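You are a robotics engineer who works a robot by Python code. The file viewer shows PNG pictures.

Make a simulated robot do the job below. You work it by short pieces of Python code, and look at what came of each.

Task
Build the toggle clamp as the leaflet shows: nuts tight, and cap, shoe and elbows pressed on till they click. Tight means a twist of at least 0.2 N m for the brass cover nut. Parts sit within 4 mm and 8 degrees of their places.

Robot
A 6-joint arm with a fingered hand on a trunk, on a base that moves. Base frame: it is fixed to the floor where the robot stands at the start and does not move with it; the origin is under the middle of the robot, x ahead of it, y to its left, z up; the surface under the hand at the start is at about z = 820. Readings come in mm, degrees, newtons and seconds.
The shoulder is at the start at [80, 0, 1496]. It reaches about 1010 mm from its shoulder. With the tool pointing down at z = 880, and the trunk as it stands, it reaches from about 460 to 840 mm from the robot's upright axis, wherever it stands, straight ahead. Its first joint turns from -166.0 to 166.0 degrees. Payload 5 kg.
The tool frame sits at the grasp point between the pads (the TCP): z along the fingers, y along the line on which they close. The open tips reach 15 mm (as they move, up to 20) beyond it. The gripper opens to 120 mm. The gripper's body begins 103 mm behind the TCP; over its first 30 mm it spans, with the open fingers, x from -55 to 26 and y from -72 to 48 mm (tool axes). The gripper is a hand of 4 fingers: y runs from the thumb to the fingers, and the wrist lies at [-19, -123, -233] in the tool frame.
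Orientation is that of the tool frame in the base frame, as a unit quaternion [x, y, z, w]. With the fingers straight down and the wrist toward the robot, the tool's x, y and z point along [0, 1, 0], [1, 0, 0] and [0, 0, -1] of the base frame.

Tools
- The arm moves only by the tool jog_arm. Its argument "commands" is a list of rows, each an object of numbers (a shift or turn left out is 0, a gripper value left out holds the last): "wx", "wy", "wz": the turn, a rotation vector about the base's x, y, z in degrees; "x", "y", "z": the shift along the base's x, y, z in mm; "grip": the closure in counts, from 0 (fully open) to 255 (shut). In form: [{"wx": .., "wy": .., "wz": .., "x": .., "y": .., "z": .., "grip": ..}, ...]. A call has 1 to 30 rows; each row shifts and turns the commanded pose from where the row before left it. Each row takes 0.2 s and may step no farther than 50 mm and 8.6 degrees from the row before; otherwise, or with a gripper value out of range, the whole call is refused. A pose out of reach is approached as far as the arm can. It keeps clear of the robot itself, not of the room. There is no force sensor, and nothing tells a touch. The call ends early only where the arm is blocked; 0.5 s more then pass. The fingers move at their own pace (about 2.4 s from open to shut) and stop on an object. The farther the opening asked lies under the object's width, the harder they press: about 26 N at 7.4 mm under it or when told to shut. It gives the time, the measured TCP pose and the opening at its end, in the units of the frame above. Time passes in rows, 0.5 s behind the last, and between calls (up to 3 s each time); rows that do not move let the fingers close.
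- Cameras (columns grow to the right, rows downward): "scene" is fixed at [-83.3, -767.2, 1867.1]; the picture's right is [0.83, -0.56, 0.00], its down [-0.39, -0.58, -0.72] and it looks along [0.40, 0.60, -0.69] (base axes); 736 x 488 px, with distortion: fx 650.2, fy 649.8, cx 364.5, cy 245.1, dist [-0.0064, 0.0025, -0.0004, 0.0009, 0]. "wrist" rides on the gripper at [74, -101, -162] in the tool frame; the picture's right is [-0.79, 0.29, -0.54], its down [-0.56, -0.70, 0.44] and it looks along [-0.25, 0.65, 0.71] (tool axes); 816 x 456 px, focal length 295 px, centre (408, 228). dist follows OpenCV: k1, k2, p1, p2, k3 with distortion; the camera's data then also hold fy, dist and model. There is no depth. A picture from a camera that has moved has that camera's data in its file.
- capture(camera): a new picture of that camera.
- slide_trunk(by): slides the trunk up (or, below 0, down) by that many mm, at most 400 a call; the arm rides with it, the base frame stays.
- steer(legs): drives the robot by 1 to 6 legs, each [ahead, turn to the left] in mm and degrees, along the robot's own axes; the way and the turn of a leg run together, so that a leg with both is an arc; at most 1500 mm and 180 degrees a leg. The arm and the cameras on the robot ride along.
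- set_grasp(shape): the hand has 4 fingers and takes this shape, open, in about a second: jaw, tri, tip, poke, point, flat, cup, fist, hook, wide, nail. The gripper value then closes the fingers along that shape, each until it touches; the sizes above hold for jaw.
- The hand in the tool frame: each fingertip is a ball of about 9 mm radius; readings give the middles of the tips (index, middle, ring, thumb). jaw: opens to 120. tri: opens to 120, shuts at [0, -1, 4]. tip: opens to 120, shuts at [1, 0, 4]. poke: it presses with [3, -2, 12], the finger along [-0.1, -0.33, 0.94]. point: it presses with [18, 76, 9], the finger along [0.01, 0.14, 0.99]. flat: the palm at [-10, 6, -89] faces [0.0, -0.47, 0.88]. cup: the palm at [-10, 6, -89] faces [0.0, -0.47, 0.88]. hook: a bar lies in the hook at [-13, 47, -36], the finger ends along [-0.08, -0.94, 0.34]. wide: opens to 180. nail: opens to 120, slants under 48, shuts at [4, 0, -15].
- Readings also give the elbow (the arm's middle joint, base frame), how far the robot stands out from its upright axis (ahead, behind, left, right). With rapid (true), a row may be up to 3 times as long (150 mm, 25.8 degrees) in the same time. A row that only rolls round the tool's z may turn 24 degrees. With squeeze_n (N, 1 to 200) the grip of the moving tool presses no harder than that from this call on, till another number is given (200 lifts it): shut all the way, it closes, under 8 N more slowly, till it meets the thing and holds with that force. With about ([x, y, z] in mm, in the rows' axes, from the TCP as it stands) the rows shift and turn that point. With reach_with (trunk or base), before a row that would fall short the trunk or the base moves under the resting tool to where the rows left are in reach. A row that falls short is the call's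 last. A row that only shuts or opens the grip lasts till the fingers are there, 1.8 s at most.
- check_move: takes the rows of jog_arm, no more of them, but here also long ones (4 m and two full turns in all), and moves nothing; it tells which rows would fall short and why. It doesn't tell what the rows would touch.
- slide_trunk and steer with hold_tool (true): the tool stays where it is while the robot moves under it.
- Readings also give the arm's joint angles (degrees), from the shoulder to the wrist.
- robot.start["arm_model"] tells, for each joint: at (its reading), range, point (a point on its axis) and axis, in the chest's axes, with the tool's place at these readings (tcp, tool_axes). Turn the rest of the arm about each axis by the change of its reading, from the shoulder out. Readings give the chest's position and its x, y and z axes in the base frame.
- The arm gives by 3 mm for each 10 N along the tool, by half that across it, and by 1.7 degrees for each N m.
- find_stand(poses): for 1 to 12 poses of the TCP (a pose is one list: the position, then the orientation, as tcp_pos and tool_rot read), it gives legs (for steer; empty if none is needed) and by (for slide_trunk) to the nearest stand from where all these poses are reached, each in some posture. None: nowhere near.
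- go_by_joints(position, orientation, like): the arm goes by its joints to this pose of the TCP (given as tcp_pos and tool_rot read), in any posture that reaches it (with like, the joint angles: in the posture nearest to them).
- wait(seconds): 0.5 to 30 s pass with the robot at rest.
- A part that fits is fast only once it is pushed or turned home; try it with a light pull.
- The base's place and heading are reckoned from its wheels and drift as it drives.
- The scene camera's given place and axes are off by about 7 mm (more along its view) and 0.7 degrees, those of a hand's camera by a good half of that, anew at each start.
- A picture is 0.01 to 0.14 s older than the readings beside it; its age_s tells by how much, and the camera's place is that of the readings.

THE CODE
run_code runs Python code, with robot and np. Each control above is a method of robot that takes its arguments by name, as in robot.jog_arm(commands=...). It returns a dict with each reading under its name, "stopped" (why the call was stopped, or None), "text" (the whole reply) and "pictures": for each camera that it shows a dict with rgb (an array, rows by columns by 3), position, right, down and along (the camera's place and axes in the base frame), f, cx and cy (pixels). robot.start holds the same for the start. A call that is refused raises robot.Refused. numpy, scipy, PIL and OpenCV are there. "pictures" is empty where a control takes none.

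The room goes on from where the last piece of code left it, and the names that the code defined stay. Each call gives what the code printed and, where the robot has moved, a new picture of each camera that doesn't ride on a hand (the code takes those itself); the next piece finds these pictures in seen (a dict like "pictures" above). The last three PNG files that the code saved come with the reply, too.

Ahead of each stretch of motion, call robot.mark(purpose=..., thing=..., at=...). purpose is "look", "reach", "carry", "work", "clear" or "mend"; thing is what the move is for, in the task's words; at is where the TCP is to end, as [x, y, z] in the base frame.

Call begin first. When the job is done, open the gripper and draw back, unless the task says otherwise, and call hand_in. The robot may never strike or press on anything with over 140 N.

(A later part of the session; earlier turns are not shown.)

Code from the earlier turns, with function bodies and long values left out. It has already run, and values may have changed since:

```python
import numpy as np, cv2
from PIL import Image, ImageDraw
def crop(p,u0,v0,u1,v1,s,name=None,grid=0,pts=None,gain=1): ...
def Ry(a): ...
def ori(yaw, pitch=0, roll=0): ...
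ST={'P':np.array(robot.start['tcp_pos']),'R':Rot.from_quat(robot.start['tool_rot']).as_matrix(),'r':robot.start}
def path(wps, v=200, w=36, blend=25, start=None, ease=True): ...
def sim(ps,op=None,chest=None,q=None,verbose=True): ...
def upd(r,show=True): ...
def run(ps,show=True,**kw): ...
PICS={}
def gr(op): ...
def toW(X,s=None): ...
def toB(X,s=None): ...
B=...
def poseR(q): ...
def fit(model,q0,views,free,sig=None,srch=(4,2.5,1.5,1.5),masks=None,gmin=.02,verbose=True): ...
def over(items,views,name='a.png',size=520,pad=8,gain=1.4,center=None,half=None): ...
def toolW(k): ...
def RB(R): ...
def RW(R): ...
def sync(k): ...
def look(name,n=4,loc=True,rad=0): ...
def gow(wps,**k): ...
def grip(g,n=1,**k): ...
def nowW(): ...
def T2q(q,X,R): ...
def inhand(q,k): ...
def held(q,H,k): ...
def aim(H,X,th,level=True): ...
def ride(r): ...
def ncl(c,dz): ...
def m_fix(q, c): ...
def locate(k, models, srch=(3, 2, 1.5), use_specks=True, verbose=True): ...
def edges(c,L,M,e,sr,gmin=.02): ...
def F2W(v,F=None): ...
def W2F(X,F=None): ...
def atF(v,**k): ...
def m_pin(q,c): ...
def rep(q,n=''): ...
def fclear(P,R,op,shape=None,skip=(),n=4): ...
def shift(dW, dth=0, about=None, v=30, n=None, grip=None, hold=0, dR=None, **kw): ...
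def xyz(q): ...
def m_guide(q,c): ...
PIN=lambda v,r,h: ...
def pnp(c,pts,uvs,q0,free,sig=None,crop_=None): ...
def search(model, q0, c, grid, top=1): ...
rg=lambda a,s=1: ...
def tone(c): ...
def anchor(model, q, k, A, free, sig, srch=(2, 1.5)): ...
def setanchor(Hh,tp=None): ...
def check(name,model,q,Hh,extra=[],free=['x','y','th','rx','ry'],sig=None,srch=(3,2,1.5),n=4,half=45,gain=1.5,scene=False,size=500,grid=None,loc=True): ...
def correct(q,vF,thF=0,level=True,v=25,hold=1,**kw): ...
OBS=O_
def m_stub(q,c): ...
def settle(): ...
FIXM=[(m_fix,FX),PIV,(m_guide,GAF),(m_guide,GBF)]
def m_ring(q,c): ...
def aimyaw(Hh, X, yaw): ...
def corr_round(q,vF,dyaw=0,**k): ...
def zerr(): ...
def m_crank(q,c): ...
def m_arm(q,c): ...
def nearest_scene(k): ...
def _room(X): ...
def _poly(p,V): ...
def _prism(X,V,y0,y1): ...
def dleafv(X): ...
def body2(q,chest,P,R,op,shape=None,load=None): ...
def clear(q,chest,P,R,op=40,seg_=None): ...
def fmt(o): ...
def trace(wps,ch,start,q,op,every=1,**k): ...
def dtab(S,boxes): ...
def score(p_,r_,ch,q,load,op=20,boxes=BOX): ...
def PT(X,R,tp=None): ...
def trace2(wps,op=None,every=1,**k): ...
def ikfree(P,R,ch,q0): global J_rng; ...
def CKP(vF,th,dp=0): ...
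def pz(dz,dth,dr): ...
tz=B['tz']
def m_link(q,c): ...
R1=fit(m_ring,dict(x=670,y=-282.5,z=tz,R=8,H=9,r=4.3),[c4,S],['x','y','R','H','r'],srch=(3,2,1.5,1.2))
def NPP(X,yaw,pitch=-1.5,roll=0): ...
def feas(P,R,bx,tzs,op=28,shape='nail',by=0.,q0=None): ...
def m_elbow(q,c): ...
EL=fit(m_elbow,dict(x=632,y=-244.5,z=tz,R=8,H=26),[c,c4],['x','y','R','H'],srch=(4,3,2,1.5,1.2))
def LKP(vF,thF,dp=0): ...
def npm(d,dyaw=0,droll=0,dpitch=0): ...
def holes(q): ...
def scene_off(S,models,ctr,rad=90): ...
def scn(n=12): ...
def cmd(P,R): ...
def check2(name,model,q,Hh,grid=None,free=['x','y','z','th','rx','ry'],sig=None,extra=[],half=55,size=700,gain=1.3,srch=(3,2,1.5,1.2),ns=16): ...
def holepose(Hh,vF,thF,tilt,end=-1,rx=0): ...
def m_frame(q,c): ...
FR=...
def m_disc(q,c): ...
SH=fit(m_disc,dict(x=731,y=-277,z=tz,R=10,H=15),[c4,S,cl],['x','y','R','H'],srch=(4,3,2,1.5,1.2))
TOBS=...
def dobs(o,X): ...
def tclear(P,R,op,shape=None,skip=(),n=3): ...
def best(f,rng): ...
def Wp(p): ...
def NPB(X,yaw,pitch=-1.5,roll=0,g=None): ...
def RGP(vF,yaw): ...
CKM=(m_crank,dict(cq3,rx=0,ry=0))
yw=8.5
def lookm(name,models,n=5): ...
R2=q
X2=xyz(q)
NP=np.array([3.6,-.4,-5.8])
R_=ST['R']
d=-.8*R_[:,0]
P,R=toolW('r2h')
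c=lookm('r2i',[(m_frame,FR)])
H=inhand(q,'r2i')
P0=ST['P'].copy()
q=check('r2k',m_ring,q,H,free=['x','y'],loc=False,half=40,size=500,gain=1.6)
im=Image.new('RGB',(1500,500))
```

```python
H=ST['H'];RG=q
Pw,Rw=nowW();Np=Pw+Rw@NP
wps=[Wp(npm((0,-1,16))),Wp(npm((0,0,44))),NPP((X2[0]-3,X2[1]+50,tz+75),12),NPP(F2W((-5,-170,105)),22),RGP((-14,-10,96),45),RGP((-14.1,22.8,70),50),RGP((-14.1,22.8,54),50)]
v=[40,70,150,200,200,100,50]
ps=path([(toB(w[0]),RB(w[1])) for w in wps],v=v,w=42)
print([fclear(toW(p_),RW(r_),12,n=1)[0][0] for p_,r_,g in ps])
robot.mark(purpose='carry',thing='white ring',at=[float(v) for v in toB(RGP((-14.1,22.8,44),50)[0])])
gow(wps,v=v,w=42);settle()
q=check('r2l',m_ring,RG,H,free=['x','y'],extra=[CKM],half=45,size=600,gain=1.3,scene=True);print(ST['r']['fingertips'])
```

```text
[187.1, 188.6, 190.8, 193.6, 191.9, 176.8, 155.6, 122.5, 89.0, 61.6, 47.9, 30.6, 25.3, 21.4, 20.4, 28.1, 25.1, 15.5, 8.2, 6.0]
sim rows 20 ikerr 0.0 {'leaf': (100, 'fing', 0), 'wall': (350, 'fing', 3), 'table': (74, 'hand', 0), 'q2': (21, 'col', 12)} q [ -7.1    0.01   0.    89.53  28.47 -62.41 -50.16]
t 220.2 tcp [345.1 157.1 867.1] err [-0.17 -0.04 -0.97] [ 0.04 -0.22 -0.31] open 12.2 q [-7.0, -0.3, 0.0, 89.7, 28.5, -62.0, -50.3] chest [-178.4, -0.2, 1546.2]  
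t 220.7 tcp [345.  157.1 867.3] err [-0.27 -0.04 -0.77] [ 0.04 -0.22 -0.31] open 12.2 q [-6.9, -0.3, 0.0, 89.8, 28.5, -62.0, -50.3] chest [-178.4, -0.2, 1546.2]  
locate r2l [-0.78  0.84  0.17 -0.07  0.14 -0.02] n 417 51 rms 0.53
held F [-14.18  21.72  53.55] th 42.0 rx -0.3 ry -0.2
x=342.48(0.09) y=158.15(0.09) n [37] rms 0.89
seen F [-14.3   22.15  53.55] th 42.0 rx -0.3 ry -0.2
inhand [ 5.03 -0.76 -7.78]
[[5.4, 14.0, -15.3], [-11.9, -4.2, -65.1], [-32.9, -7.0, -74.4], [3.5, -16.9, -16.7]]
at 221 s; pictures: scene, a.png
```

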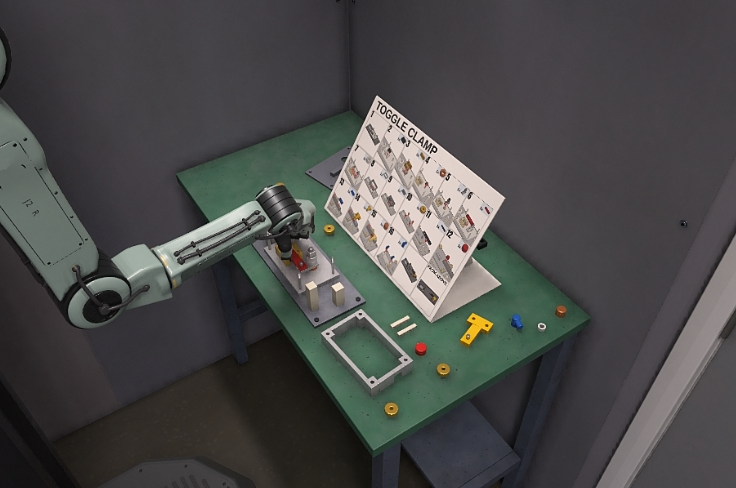

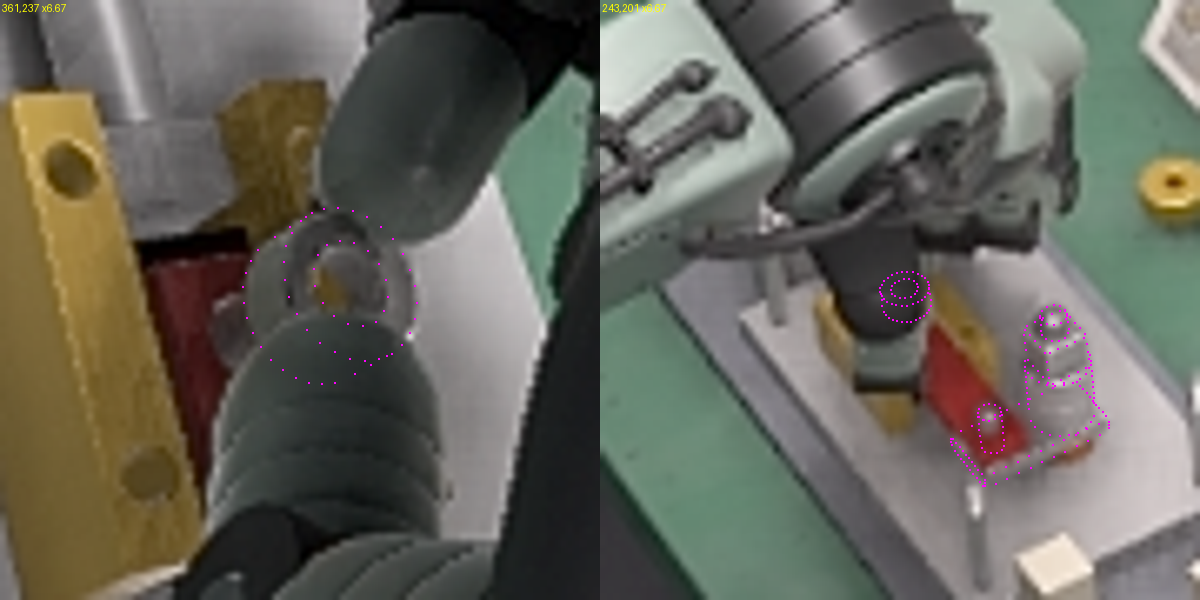

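```python
H=ST['H'];RG=q
P0=ST['P'].copy();R_=ST['R'];d=F2W((-14.0,23.0,53.55))-xyz(q);d[2]=0
run([(P0+d+[0,0,-z],R_,None) for z in(1,2.5,3,3)],show=False)
q=check('r2m',m_ring,RG,H,free=['x','y'],extra=[CKM],half=45,size=600,gain=1.5)
d=F2W((-14.0,23.0,50))-xyz(q);d[2]=0;print(d)
if np.linalg.norm(d)<1.0:
    P0=ST['P'].copy();dz=W2F(xyz(q))[2]-43.8
    run([(P0+d*.7+[0,0,-dz*f],R_,None) for f in(.15,.4,.7,1,1)]);print(zerr())
    q=check('r2n',m_ring,RG,ST['H'],free=['x','y'],extra=[CKM],half=35,size=600,gain=1.8)
```

```text
locate r2m [-1.19 -1.19 -0.34  0.01  0.01 -0.12] n 413 50 rms 0.56
held F [-13.68  22.96  50.7 ] th 42.0 rx -0.3 ry -0.2
x=343.04(0.09) y=158.96(0.09) n [36] rms 0.80
seen F [-13.81  22.94  50.7 ] th 42.0 rx -0.3 ry -0.2
inhand [ 5.12 -0.85 -7.78]
[-0.19  0.06  0.  ]
t 222.9 tcp [345.5 158.  858.1] err [ 0.06 -0.02 -0.07] [ 0.04 -0.22 -0.31] open 12.2 q [-7.2, -0.1, 0.0, 87.9, 28.8, -60.4, -51.0] chest [-178.5, -0.2, 1546.2]  
-0.07183658008398197
locate r2n [-0.65 -0.1   0.41  0.08  0.08 -0.05] n 361 49 rms 0.53
held F [-14.34  23.51  43.74] th 42.0 rx -0.3 ry -0.3
x=342.47(0.09) y=159.63(0.10) n [37] rms 1.01
seen F [-14.35  23.62  43.74] th 42.0 rx -0.3 ry -0.3
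inhand [ 5.19 -0.77 -7.78]
at 223 s; pictures: scene, a.png
```

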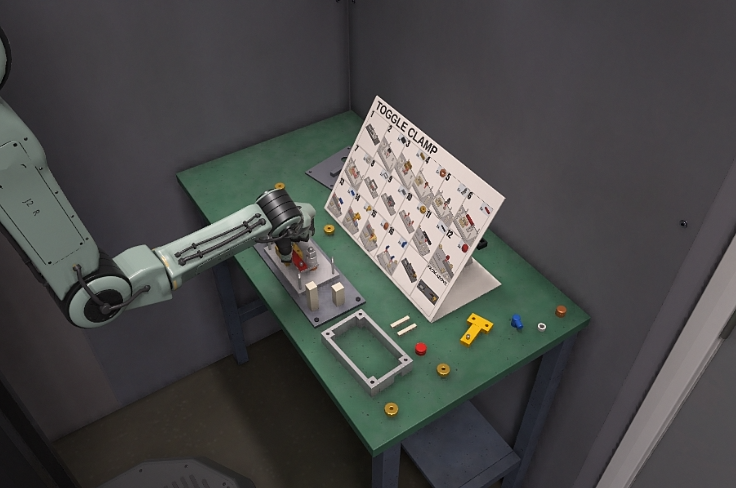

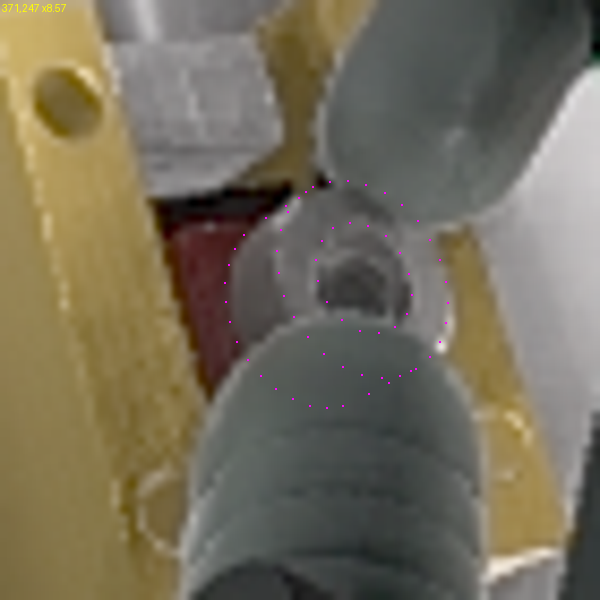

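```python
robot.mark(purpose='clear',thing='white ring',at=[float(v) for v in ST['P']+[0,0,25]])
grip(gr(25))
c=lookm('r2o',FIXM+[CKM]);q=fit(m_ring,dict(R2,**atF((-14,23,41))),[c],['x','y','z'],sig=dict(x=.4,y=.4,z=3),srch=(3,2,1.5));rep(q);over([(m_ring,q)],[c],size=600,half=35,gain=1.8)
OBS['ringS']=('c',-14,23,8,49);TOBS.pop('r2')
res=[]
for yw in list(range(-125,-40,3)):
  for pt in(-1.5,3,7):
    for ro in(0,-5,-10):
        s=min(fclear(*NPP(F2W((-14,-30.2,43.5)),yw,pt,ro),op,skip=('cpin','link','base','sub','postS','postT','cyl','port1','port2','rod'),n=1) for op in(12,22))[0];res.append((s[0],yw,pt,ro,s[1:]))
res.sort(reverse=True)
for r_ in res[:6]:print(r_)
for ro in(0,-5):print([r_ for r_ in res if r_[3]==ro][:2])
for yw in(30,39):print(yw,tclear(*NPP((R1['x'],R1['y'],tz-2),yw),25,skip=('r1',)));feas(*NPP((R1['x'],R1['y'],tz-2),yw),-179,(1250,1220,1190,1160))
for yw in(-100,):feas(*NPP(F2W((-14,-30.2,43.5)),yw,3,-5),-179,(1550,1500,1450,1400))
```

```text
t 224.4 tcp [345.6 158.  858.1] err [ 0.16 -0.02 -0.07] [ 0.04 -0.22 -0.31] open 25.3 q [-7.2, -0.1, 0.0, 87.9, 28.9, -60.4, -51.0] chest [-178.5, -0.2, 1546.2]  
tips [3.5, 22.8, -15.3] [2.8, -23.4, -16.9]
locate r2o [-0.72 -0.03  0.49  0.07  0.07 -0.05] n 373 50 rms 0.54
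x=343.04(0.34) y=159.18(0.12) z=863.72(0.43) n [58] rms 1.11
 F [-13.8   23.15  41.61] th 0.0 rx 0.0 ry 0.0
(1.7, -110, -1.5, -10, ('mid', 'stud-1-1'))
(1.6, -62, -1.5, -10, ('ring', 'stud-1-1'))
(1.3, -59, 7, -10, ('idx2', 'crank'))
(1.3, -59, 3, -10, ('idx2', 'crank'))
(1.3, -110, -1.5, -5, ('idx1', 'stud-1-1'))
(1.2, -59, -1.5, -10, ('idx2', 'crank'))
[(0.6, -107, -1.5, 0, ('mid', 'stud-1-1')), (0.4, -110, -1.5, 0, ('idx1', 'stud-1-1'))]
[(1.3, -110, -1.5, -5, ('idx1', 'stud-1-1')), (0.9, -56, -1.5, -5, ('ring', 'stud-1-1'))]
30 [(5.2, 'mid', 'shoe'), (21.2, 'thb2', 'spout'), (35.5, 'thb2', 'elbow')]
 base -179 trunk 1250 [ 29.  74.   0.   2.  36. -58. -72.] e40 leaf 97(fing) wall 45(hand) table 66(hand)
 base -179 trunk 1220 [ 29.  76.   0.   3.  35. -61. -70.] e34 leaf 97(fing) wall 45(hand) table 66(hand)
 base -179 trunk 1190 [ 29.  76.   0.   6.  35. -64. -68.] e29 leaf 97(fing) wall 45(hand) table 66(hand)
 base -179 trunk 1160 [ 29.  77.   0.  10.  34. -68. -66.] e25 leaf 97(fing) wall 45(hand) table 66(hand)
39 [(5.2, 'mid', 'shoe'), (25.3, 'thb2', 'spout'), (38.7, 'thb2', 'elbow')]
 base -179 trunk 1250 [ 29.  74.   0.   2.  36. -64. -79.] e58 leaf 89(fing) wall 42(hand) table 66(hand)
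 base -179 trunk 1220 [ 29.  76.   0.   2.  36. -66. -78.] e51 leaf 89(fing) wall 42(hand) table 66(hand)
 base -179 trunk 1190 [ 29.  78.   0.   4.  36. -69. -77.] e46 leaf 89(fing) wall 42(hand) table 66(hand)
 base -179 trunk 1160 [ 29.  78.   0.   7.  36. -72. -74.] e43 leaf 89(fing) wall 42(hand) table 66(hand)
 base -179 trunk 1550 [ -25.   19.    0.   64.  -26. -106.  121.] e0 leaf 130(cam) wall 323(cam) table 109(hand)
 base -179 trunk 1500 [ -25.   18.    0.   74.  -27. -114.  117.] e0 leaf 130(cam) wall 323(cam) table 109(hand)
 base -179 trunk 1450 [ -25.   18.    0.   83.  -29. -115.  113.] e41 leaf 130(cam) wall 323(cam) table 109(hand)
 base -179 trunk 1400 [ -26.   19.    0.   90.  -32. -115.  107.] e85 leaf 130(cam) wall 323(cam) table 109(hand)
at 224 s; pictures: scene, a.png
```

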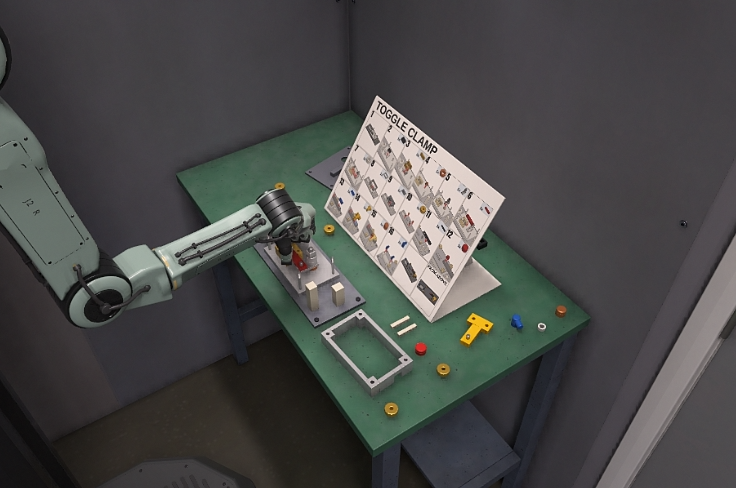

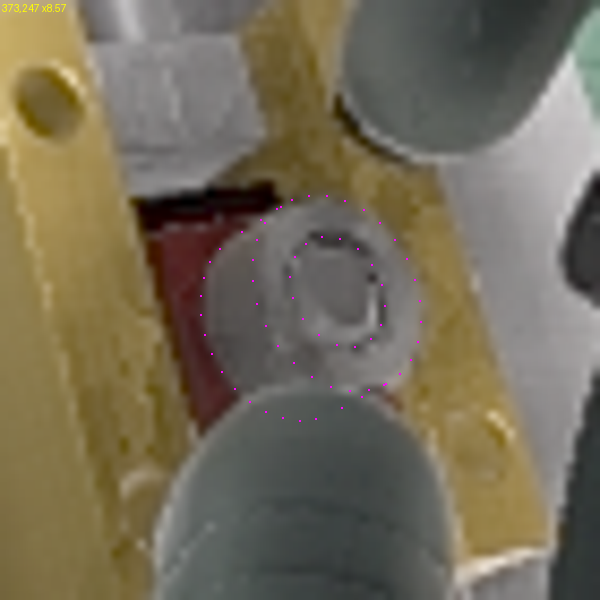

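```python
res=[]
for yw in list(range(-115,-45,3)):
  for pt in(-1.5,3,7):
    for ro in(-5,-8,-12,-16):
        s=min(fclear(*NPP(F2W((-14,-30.2,44.5)),yw,pt,ro),op,skip=('cpin','link','base','sub','postS','postT','cyl','port1','port2','rod'),n=1) for op in(12,21))[0];res.append((s[0],yw,pt,ro,s[1:]))
res.sort(reverse=True)
for ro in(-5,-8,-12,-16):print([r_ for r_ in res if r_[3]==ro][:3])
for bx in(0,30):feas(*NPP((R1['x'],R1['y'],tz-2),35),bx,(1480,1450,1420,1390))
for yw in(-60,-95):print(yw);feas(*NPP(F2W((-14,-30.2,44.5)),yw,3,-10),-179,(1500,1450,1400))
```

```text
[(1.6, -109, -1.5, -5, ('mid', 'stud-1-1')), (0.9, -55, 3, -5, ('idx0', 'stud+1-1')), (0.9, -55, -1.5, -5, ('idx2', 'crank'))]
[(1.8, -109, -1.5, -8, ('mid', 'stud-1-1')), (1.4, -58, 7, -8, ('idx0', 'stud+1-1')), (1.3, -58, 3, -8, ('idx2', 'crank'))]
[(2.2, -64, 3, -12, ('ring', 'stud-1-1')), (2.2, -64, -1.5, -12, ('idx2', 'crank')), (2.2, -67, -1.5, -12, ('thb1', 'ringS'))]
[(3.0, -103, -1.5, -16, ('mid', 'stud-1-1')), (2.9, -100, -1.5, -16, ('thb1', 'ringS')), (2.8, -70, 3, -16, ('thb1', 'ringS'))]
 base 0 trunk 1480 [  37.   54.    0.    2.   47.  -53. -100.] e12 leaf 93(fing) wall 43(hand) table 66(hand)
 base 0 trunk 1450 [ 37.  44.   0.  28.  41. -65. -88.] e0 leaf 93(fing) wall 43(hand) table 66(hand)
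 base 0 trunk 1420 [ 37.  40.   0.  41.  39. -72. -81.] e0 leaf 93(fing) wall 43(hand) table 66(hand)
 base 0 trunk 1390 [ 37.  39.   0.  49.  37. -77. -77.] e0 leaf 93(fing) wall 43(hand) table 66(hand)
 base 30 trunk 1480 [ 39.  40.   0.  30.  41. -65. -90.] e0 leaf 93(fing) wall 43(hand) table 66(hand)
 base 30 trunk 1450 [ 39.  36.   0.  43.  39. -71. -84.] e0 leaf 93(fing) wall 43(hand) table 66(hand)
 base 30 trunk 1420 [ 39.  35.   0.  51.  38. -77. -80.] e0 leaf 93(fing) wall 43(hand) table 66(hand)
 base 30 trunk 1390 [ 39.  34.   0.  58.  37. -81. -76.] e0 leaf 93(fing) wall 43(hand) table 66(hand)
-60
 base -179 trunk 1500 [ -28.   10.    0.   86.  -35. -101.   79.] e0 leaf 120(fing) wall 345(cam) table 108(hand)
 base -179 trunk 1450 [ -28.   10.    0.   93.  -36. -108.   74.] e0 leaf 120(fing) wall 345(cam) table 108(hand)
 base -179 trunk 1400 [ -28.   12.    0.  100.  -38. -114.   69.] e0 leaf 120(fing) wall 345(cam) table 108(hand)
-95
 base -179 trunk 1500 [ -25.   19.    0.   72.  -27. -115.  110.] e0 leaf 122(cam) wall 317(cam) table 108(hand)
 base -179 trunk 1450 [ -25.   19.    0.   81.  -30. -115.  105.] e44 leaf 122(cam) wall 317(cam) table 108(hand)
 base -179 trunk 1400 [ -25.   21.    0.   88.  -33. -115.  100.] e88 leaf 122(cam) wall 317(cam) table 108(hand)
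at 224 s; pictures: none, as the robot has not moved
```

```python
X1=xyz(R1);yw=35
Pw,Rw=nowW();Np=Pw+Rw@NP
wps=[Wp(npm((0,0,14))),Wp(npm((0,-3,45))),NPP(F2W((20,-60,112)),45),NPP((X1[0]-207,X1[1]+10,tz+132),yw),NPP((X1[0]-207,X1[1],tz+132),yw)]
v=[50,110,200,250,100]
ps=path([(toB(w[0]),RB(w[1])) for w in wps],v=v,w=42)
print([fclear(toW(p_),RW(r_),25,n=1,skip=('ringS','spin'))[0][0] for p_,r_,g in ps])
robot.mark(purpose='reach',thing='white ring',at=[float(v) for v in toB(NPP((X1[0],X1[1],tz-2),yw)[0])])
gow(wps,v=v,w=42)
ride(robot.slide_trunk(by=-80))
ride(robot.steer(legs=[[207,0]]))
ST['seg']=5;B['seg'][5]=np.array(B['seg'][3]).copy()
settle()
c=look('r1a',6,rad=10);c=look('r1a',6,rad=3)
q=fit(m_ring,R1,[c],['x','y'],srch=(4,3,2,1.5,1.2));P,R=toolW('r1a');print('nail point',P+R@NP,ST['r']['fingertips'])
over([(m_ring,q),(m_disc,SH),(m_elbow,EL)],[c],size=800,half=130,gain=1.3)
```

```text
[2.8, 12.0, 20.3, 29.8, 26.6, 36.0, 47.0, 60.5, 83.4, 114.9, 152.3, 191.3, 232.1, 260.0, 267.1]
sim rows 15 ikerr 0.0 {'leaf': (71, 'fing', 11), 'wall': (250, 'hand', 14), 'table': (113, 'hand', 0), 'q2': (25, 'col', 3)} q [ 38.55  34.53   0.    52.68  37.66 -77.63 -78.72]
t 228.0 tcp [ 464.1 -285.1  947.3] err [-1.15 -0.24 -0.65] [ 0.14 -0.07  0.01] open 25.3 q [38.7, 34.7, 0.0, 52.2, 38.0, -77.6, -79.0] chest [-178.3, -0.4, 1546.2]  
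t 229.5 tcp [ 463.7 -286.6  868.8] err [0. 0. 0.] [0. 0. 0.] open 25.3 q [38.8, 34.5, 0.0, 52.7, 37.9, -77.8, -78.8] chest [-179.0, 0.6, 1464.2]  
[-181.8, 1.1, 0.2]
t 231.7 tcp [ 672.3 -283.   867.4] err [0. 0. 0.] [0. 0. 0.] open 25.3 q [38.8, 34.5, 0.0, 52.7, 37.9, -77.8, -78.8] chest [28.5, 1.7, 1465.2]  
[30.5, 1.5, -0.0]
t 232.2 tcp [ 671.8 -283.1  867.9] err [-0.5 -0.1  0.5] [-0.05 -0.1  -0.  ] open 25.3 q [38.8, 34.6, 0.0, 52.7, 37.9, -77.8, -78.8] chest [29.2, 1.8, 1465.8]  
obs {'r1a': 48} rms 0.64
  r1a [-0.02  0.01  0.02 -0.01 -0.05  0.03]
 seg 5 [ 2.11 -1.35 -0.03  0.07]
obs {'r1a': 48} rms 0.64
  r1a [-0.01  0.01  0.01 -0.01 -0.05  0.02]
 seg 5 [ 2.14 -1.29 -0.01  0.07]
x=671.86(0.07) y=-282.55(0.06) n [63] rms 0.65
nail point [ 672.32 -282.69  873.73] [[3.5, 22.8, -15.3], [-11.4, -5.8, -56.3], [-33.0, -7.4, -65.9], [2.7, -23.1, -16.7]]
at 232 s; pictures: scene, a.png
```

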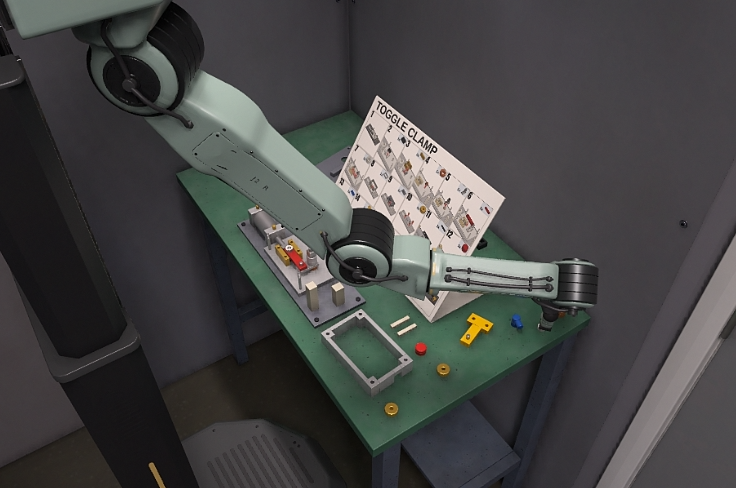

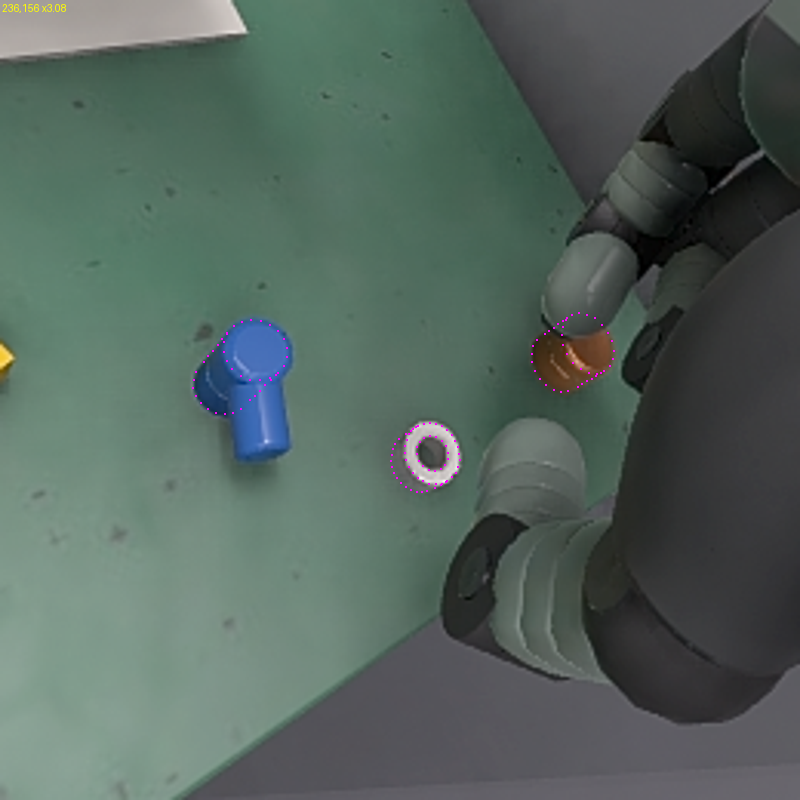

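```python
sync('r1a');R1=q;X1=xyz(q);NP=np.array([4.2,-.6,-5.8])
ps=[NPB((X1[0],X1[1],tz+z),yw) for z in(45,33,21,11,4,0,-2,-3,-3)];sim(ps)
run(ps);print(zerr(),ST['r']['fingertips'])
c=look('r1b',6)
q=fit(m_ring,R1,[c],['x','y'],srch=(3,2,1.5,1.2));P,R=toolW('r1b');print('nail point',P+R@NP,'ring in hand',inhand(q,'r1b')[0])
over([(m_ring,q)],[c],size=600,half=60,gain=1.6)
```

```text
sync [-0.08 -1.35  0.55] [-0.13 -0.01  0.04]
sim rows 9 ikerr 0.0 {'leaf': (93, 'fing', 6), 'wall': (43, 'hand', 8), 'table': (65, 'hand', 8), 'q2': (60, 'col', 0)} q [ 38.77  38.49   0.    35.96  40.18 -67.78 -87.22]
t 234.0 tcp [ 672.8 -283.7  814. ] err [0.54 0.91 0.73] [ 0.25 -0.12 -0.11] open 25.4 q [38.8, 38.5, 0.0, 36.0, 40.4, -67.9, -87.2] chest [28.4, 2.7, 1466.1]  
0.7329861802387541 [[3.5, 22.8, -15.3], [-11.4, -5.8, -56.3], [-33.0, -7.4, -65.9], [2.7, -23.1, -16.7]]
obs {'r1b': 40} rms 0.64
  r1b [ 0.85  0.12 -0.21 -0.02 -0.   -0.04]
 seg 5 [ 2.11 -1.33  0.01  0.08]
x=671.84(0.07) y=-282.25(0.06) n [56] rms 0.85
nail point [ 671.63 -282.46  819.88] ring in hand [ 4.25 -0.25 -7.94]
at 234 s; pictures: scene, a.png
```

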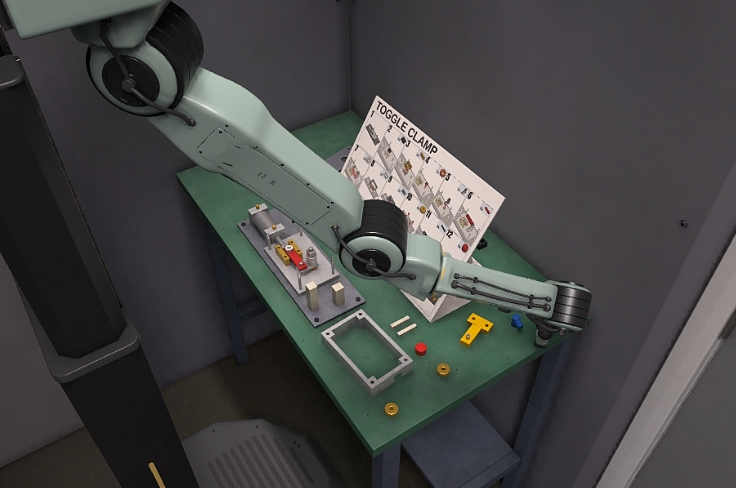

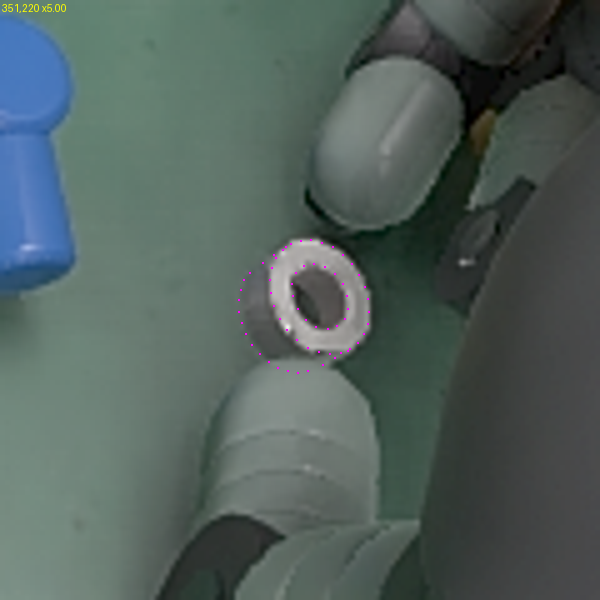

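```python
grip(255,n=2,squeeze_n=4)
c=look('r1c',5)
q=fit(m_ring,q,[c],['x','y'],srch=(3,2,1.5,1.2));H=inhand(q,'r1c');print(H[0]);setanchor(H,NP)
robot.mark(purpose='carry',thing='white ring',at=[float(v) for v in toB(F2W((-14,-30,39)))])
P0=ST['P'].copy();R_=ST['R']
run([(P0+[0,0,z],R_,None) for z in (3,7,7,7)])
q=check('r1d',m_ring,q,H,free=['x','y'],loc=False,half=40,size=500,gain=1.6);print(ST['r']['fingertips'])
im=Image.new('RGB',(1500,500))
for i,k in enumerate(('r1c','r1d','r2k')):im.paste(crop(PICS[k],380,245,440,305,500/60,gain=1.8,grid=10),(500*i,0))
im.save('b.png')
```

```text
t 234.9 tcp [ 673.1 -283.4  814.5] err [0.84 1.21 1.23] [ 0.25 -0.12 -0.11] open 11.7 q [38.8, 38.5, 0.0, 36.1, 40.4, -67.9, -87.1] chest [28.5, 2.9, 1466.1]  
tips [5.3, 13.3, -13.7] [2.3, -17.7, -15.6]
obs {'r1c': 39} rms 0.64
  r1c [ 0.55  0.37 -0.11 -0.05 -0.02 -0.05]
 seg 5 [ 2.11 -1.35  0.03  0.08]
x=671.56(0.10) y=-282.40(0.09) n [35] rms 0.91
[ 4.19 -0.72 -7.92]
anchor (array([ 0.14,  0.12, -2.12]), np.float64(-5.8))
t 235.9 tcp [ 670.8 -283.5  820.1] err [-1.46  1.11 -0.17] [ 0.19 -0.22 -0.11] open 11.4 q [38.8, 37.5, 0.0, 39.1, 39.9, -69.4, -85.8] chest [28.8, 2.5, 1466.0]  
held F [ 319.28 -413.68    6.34] th 0.6 rx -0.0 ry 0.1
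x=670.27(0.10) y=-281.35(0.08) n [32] rms 0.71
seen F [ 318.64 -413.47    6.33] th 0.6 rx -0.0 ry 0.1
inhand [ 4.74 -1.11 -7.92]
[[5.0, 12.9, -15.0], [-12.2, -3.3, -64.4], [-33.5, -6.7, -73.5], [2.8, -17.1, -17.8]]
at 236 s; pictures: scene, a.png, b.png
```

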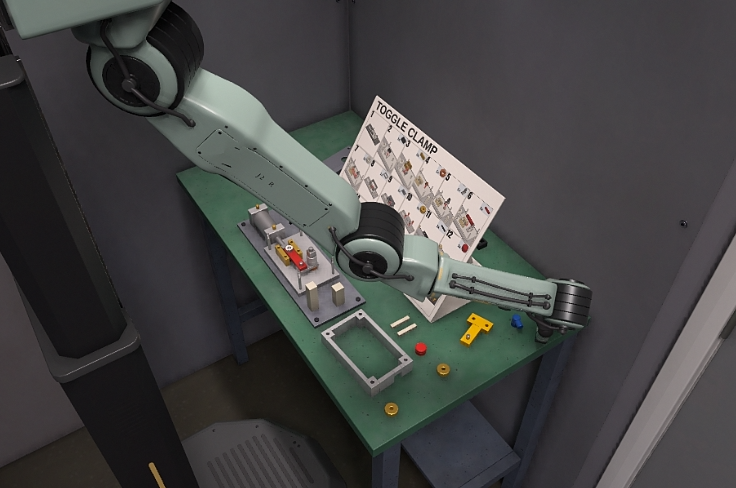

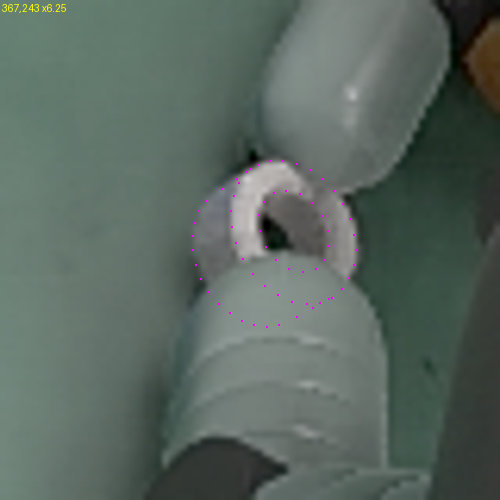

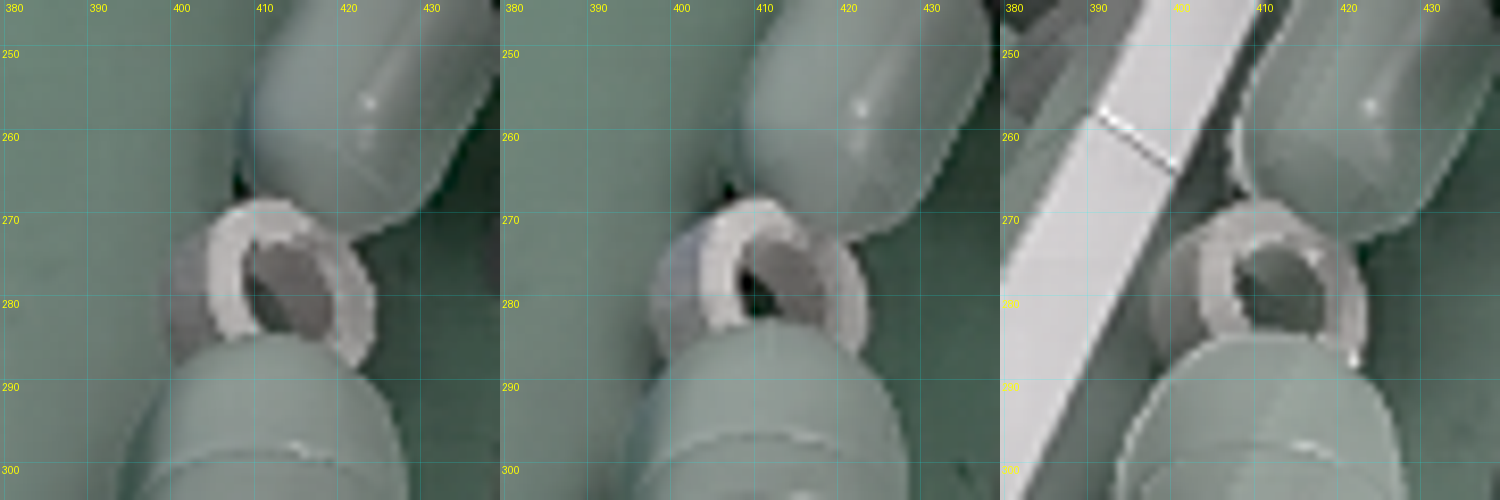

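```python
H=ST['H'];RG=q
Pw,Rw=nowW();Np=Pw+Rw@NP
gow([Wp(npm((0,0,14))),Wp(npm((-12,12,33))),Wp(npm((-35,40,42),-8))],v=[50,90,120])
ride(robot.steer(legs=[[-207,0]]));ST['seg']=6;B['seg'][6]=np.array(B['seg'][3]).copy()
c=look('r1e',5,rad=10);c=look('r1e',5,rad=3);sync('r1e')
q=check('r1e',m_ring,RG,H,free=['x','y'],loc=False,half=40,size=500,gain=1.6);print(ST['r']['fingertips']);H=ST['H']
def RGP(vF,yaw,pt=-1.5,ro=0):
    R=ori(yaw,pt,ro);return (F2W(vF)-R@H[0],R)
wps=[RGP((55,-250,95),0),RGP((10,-120,105),-38,0,-6),RGP((-14,-34,92),-60,2,-11),RGP((-14,-30.2,72),-63,2,-12),RGP((-14,-30.2,56),-63,2,-12)]
v=[180,200,150,80,40]
ps=trace2(wps,v=v,w=40,every=3)
print([fclear(toW(p_),RW(r_),12,n=1)[0] for p_,r_,g in ps])
```

```text
sim rows 6 ikerr 0.0 {'leaf': (83, 'fing', 5), 'wall': (43, 'hand', 0), 'table': (75, 'hand', 0), 'q2': (47, 'col', 5)} q [ 37.46  22.18   0.    72.34  34.99 -78.07 -66.73]
t 237.6 tcp [ 636.2 -242.9  862.6] err [-0.67  2.05  0.33] [-0.14 -0.2  -0.02] open 11.4 q [37.3, 21.8, 0.0, 73.1, 35.0, -78.1, -66.6] chest [28.9, 2.5, 1466.0]  
t 239.7 tcp [ 428.7 -245.2  862.8] err [0. 0. 0.] [0. 0. 0.] open 11.4 q [37.4, 21.9, 0.0, 72.9, 35.1, -78.1, -66.7] chest [-178.5, 1.4, 1465.5]  
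[-179.9, 2.1, -0.1]
obs {'r1e': 47} rms 0.63
  r1e [-0.03  0.02  0.03 -0.1  -0.04 -0.05]
 seg 6 [ 1.84 -0.71 -0.04  0.04]
obs {'r1e': 47} rms 0.63
  r1e [-0.02  0.02  0.03 -0.11 -0.03 -0.06]
 seg 6 [ 1.78 -0.67 -0.03  0.04]
sync [1.02 0.19 0.52] [-0.01  0.11  0.08]
held F [  76.3  -377.02   49.06] th -7.2 rx -0.2 ry -0.0
x=428.26(0.11) y=-241.96(0.08) n [34] rms 0.93
seen F [  76.19 -376.92   49.05] th -7.2 rx -0.2 ry -0.0
inhand [ 4.88 -1.17 -7.92]
[[5.0, 12.9, -15.0], [-12.2, -3.3, -64.4], [-33.5, -6.7, -73.5], [2.8, -17.1, -17.8]]
0 [ 430. -236.  867.] [ 36.  20.   0.  76.  34. -78. -63.] e0 leaf 67(fing) wall 292(hand) 
3 [ 414. -142.  901.] [ 24.   7.   0. 101.  18. -73. -29.] e0 leaf 67(fing) wall 303(fing) 
6 [388. -60. 914.] [  5.  -1.   0. 112. -10. -76.  11.] e0 leaf 94(fing) wall 327(fing) 
9 [360.  21. 918.] [-16.   2.   0. 110. -33. -94.  46.] e0 leaf 125(fing) wall 362(fing) 
12 [338.  95. 903.] [ -27.   11.    0.   97.  -39. -111.   70.] e0 leaf 143(fing) wall 349(cam) 
15 [337. 102. 874.] [ -28.   12.    0.   90.  -37. -110.   76.] e0 leaf 131(fing) wall 344(wrist) 
16 [337. 102. 871.] [ -28.   12.    0.   90.  -37. -110.   76.] e0 leaf 130(fing) wall 344(wrist) 
[(188.8, 'idx1', 'base'), (168.5, 'idx1', 'base'), (148.3, 'idx1', 'base'), (122.0, 'thb1', 'postS'), (93.6, 'thb1', 'postS'), (68.2, 'thb1', 'postS'), (50.4, 'thb1', 'postS'), (37.5, 'thb1', 'postT'), (32.6, 'thb1', 'postT'), (35.0, 'thb2', 'postT'), (36.3, 'thb1', 'stud-1-1'), (27.9, 'thb2', 'cranktop'), (18.3, 'idx2', 'cranktop'), (7.7, 'idx2', 'crsq'), (4.0, 'idx2', 'crsq'), (3.9, 'idx2', 'crsq'), (3.9, 'idx2', 'crsq')]
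at 240 s; pictures: scene, a.png
```

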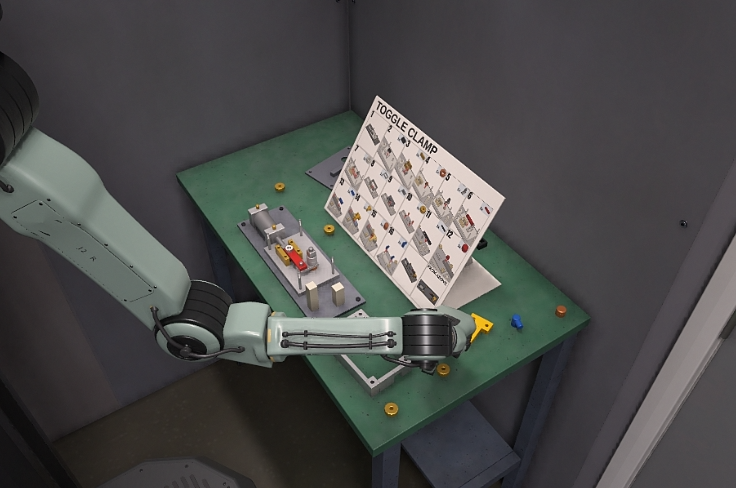

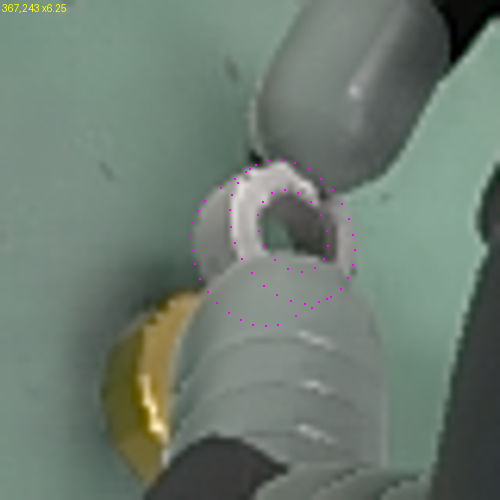

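```python
wps=[RGP((55,-250,95),0),RGP((10,-120,105),-38,0,-6),RGP((-17,-36,92),-60,2,-11),RGP((-16.5,-31.5,72),-63,2,-12),RGP((-15.2,-30.8,55),-63,2,-12)]
robot.mark(purpose='carry',thing='white ring',at=[float(v) for v in toB(RGP((-14,-30.2,46),-63,2,-12)[0])])
gow(wps,v=v,w=40);settle()
q=check('r1f',m_ring,RG,H,free=['x','y'],extra=[CKM],half=60,size=700,gain=1.3,scene=True);print(ST['r']['fingertips'])
print('crank pin',W2F(xyz(CKM[1])+poseR(CKM[1])@[26,0,20.5]))
```

```text
sim rows 17 ikerr 0.0 {'leaf': (58, 'fing', 1), 'wall': (292, 'hand', 0), 'table': (117, 'hand', 16), 'q2': (24, 'col', 6)} q [ -28.07   11.66    0.     90.15  -37.35 -109.71   76.35]
t 243.3 tcp [334.7 102.6 868.4] err [ 0.77  0.38 -1.97] [-0.08  0.14  0.18] open 11.4 q [-28.2, 11.6, 0.0, 90.0, -37.3, -109.6, 76.4] chest [-176.0, 1.7, 1464.6]  
t 243.8 tcp [334.7 102.6 868.7] err [ 0.77  0.38 -1.67] [-0.04  0.03  0.29] open 11.4 q [-28.2, 11.6, 0.0, 90.1, -37.3, -109.6, 76.4] chest [-176.1, 1.8, 1464.6]  
locate r1f [ 0.5  -0.51 -0.29 -0.17  0.09 -0.23] n 566 29 rms 0.65
held F [-14.58 -29.68  54.84] th -97.4 rx -12.3 ry -3.9
x=341.60(0.08) y=107.16(0.10) n [34] rms 0.79
seen F [-14.64 -28.91  54.8 ] th -97.4 rx -12.3 ry -3.9
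inhand [ 5.2  -1.87 -7.92]
[[5.0, 12.9, -15.0], [-12.2, -3.3, -64.4], [-33.5, -6.7, -73.5], [2.8, -17.1, -17.8]]
crank pin [-13.81 -30.43  48.8 ]
at 244 s; pictures: scene, a.png
```

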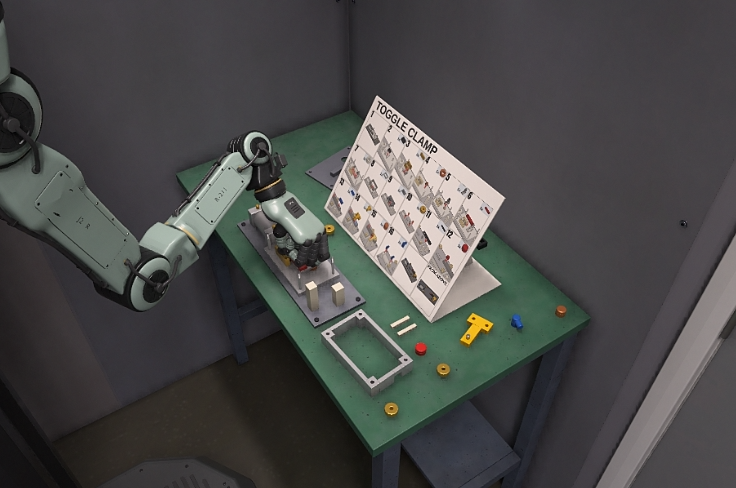

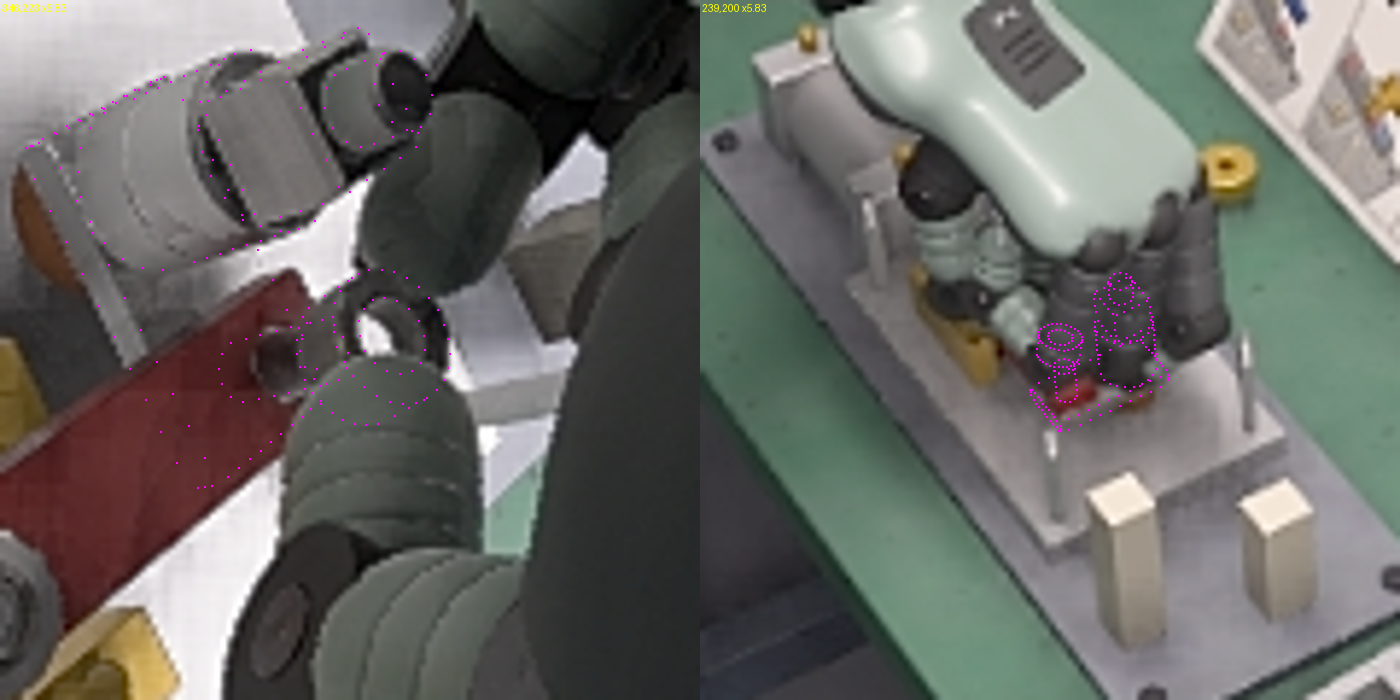

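```python
Hm=((H[0]+ST['H'][0])/2,H[1]);q=held(RG,Hm,'r1f');rep(q)
P0=ST['P'].copy();R_=ST['R'];d=F2W((-14.05,-30.5,55))-xyz(q);d[2]=0
run([(P0+d+[0,0,-z],R_,None) for z in(1.5,3.5,4,4)],show=False)
q=check('r1g',m_ring,RG,Hm,free=['x','y'],extra=[CKM],half=50,size=700,gain=1.9,scene=True)
im=Image.new('RGB',(1500,500))
for i,k in enumerate(('r1e','r1f','r1g')):im.paste(crop(PICS[k],380,245,440,305,500/60,gain=2.2,grid=10),(500*i,0))
im.save('b.png')
```

```text
F [-14.61 -29.3   54.82] th -97.4 rx -12.3 ry -3.9
locate r1g [ 0.01 -0.57  0.52 -0.08  0.09 -0.22] n 553 27 rms 0.66
held F [-13.98 -31.04  51.34] th -97.4 rx -12.3 ry -3.9
x=342.23(0.08) y=105.13(0.11) n [36] rms 1.01
seen F [-13.98 -30.9   51.33] th -97.4 rx -12.3 ry -3.9
inhand [ 5.11 -1.64 -7.92]
at 245 s; pictures: scene, a.png, b.png
```

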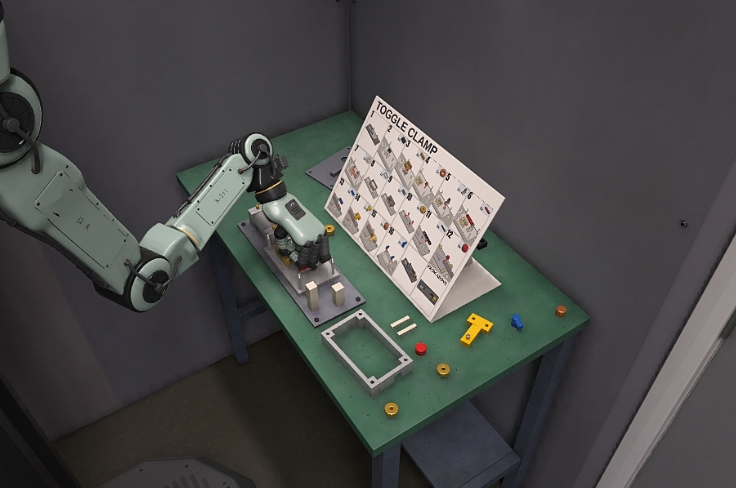

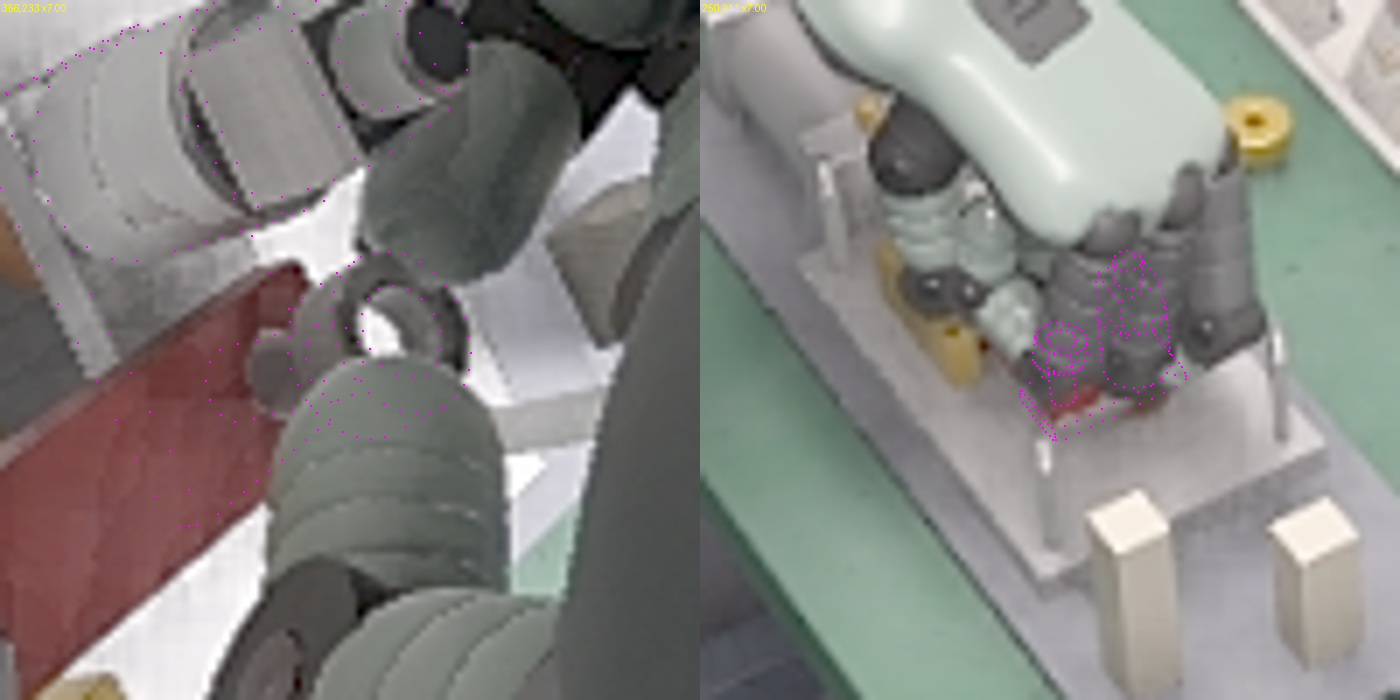

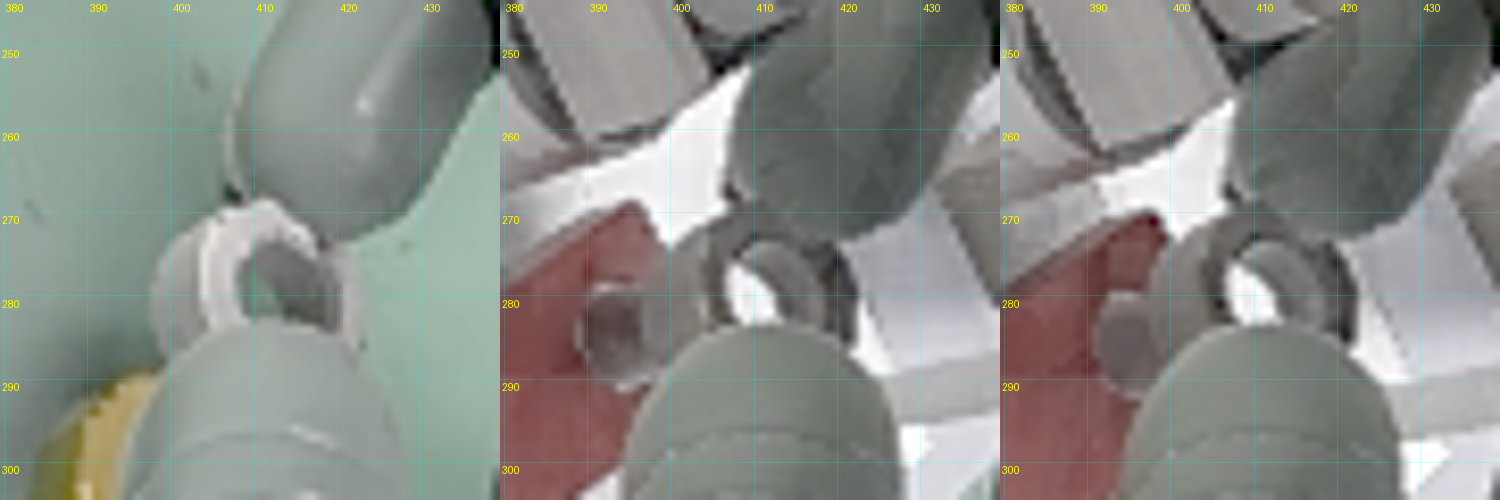

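```python
e0=zerr();P0=ST['P'].copy();d=np.array([0,.5,0])
run([(P0+d+[0,0,-z],R_,None) for z in(1,2.5,4.2,5.8,5.8)]);print(e0,zerr())
q=check('r1h',m_ring,RG,ST['H'],free=['x','y'],extra=[CKM],half=40,size=700,gain=1.9,scene=True)
```

```text
t 245.9 tcp [335.8 102.5 859.3] err [ 1.33  0.99 -1.27] [-0.05  0.03  0.18] open 11.4 q [-28.0, 11.5, 0.0, 88.6, -37.0, -108.2, 77.2] chest [-176.0, 1.8, 1464.6]  
-0.06664190015214899 -1.2666419001521945
locate r1h [ 0.16 -1.26 -0.53 -0.11  0.12 -0.1 ] n 516 30 rms 0.67
held F [-14.06 -30.44  45.01] th -97.4 rx -12.3 ry -4.0
x=342.46(0.08) y=105.21(0.10) n [33] rms 0.85
seen F [-13.74 -30.91  44.98] th -97.4 rx -12.3 ry -4.0
inhand [ 5.17 -1.07 -7.92]
at 246 s; pictures: scene, a.png
```

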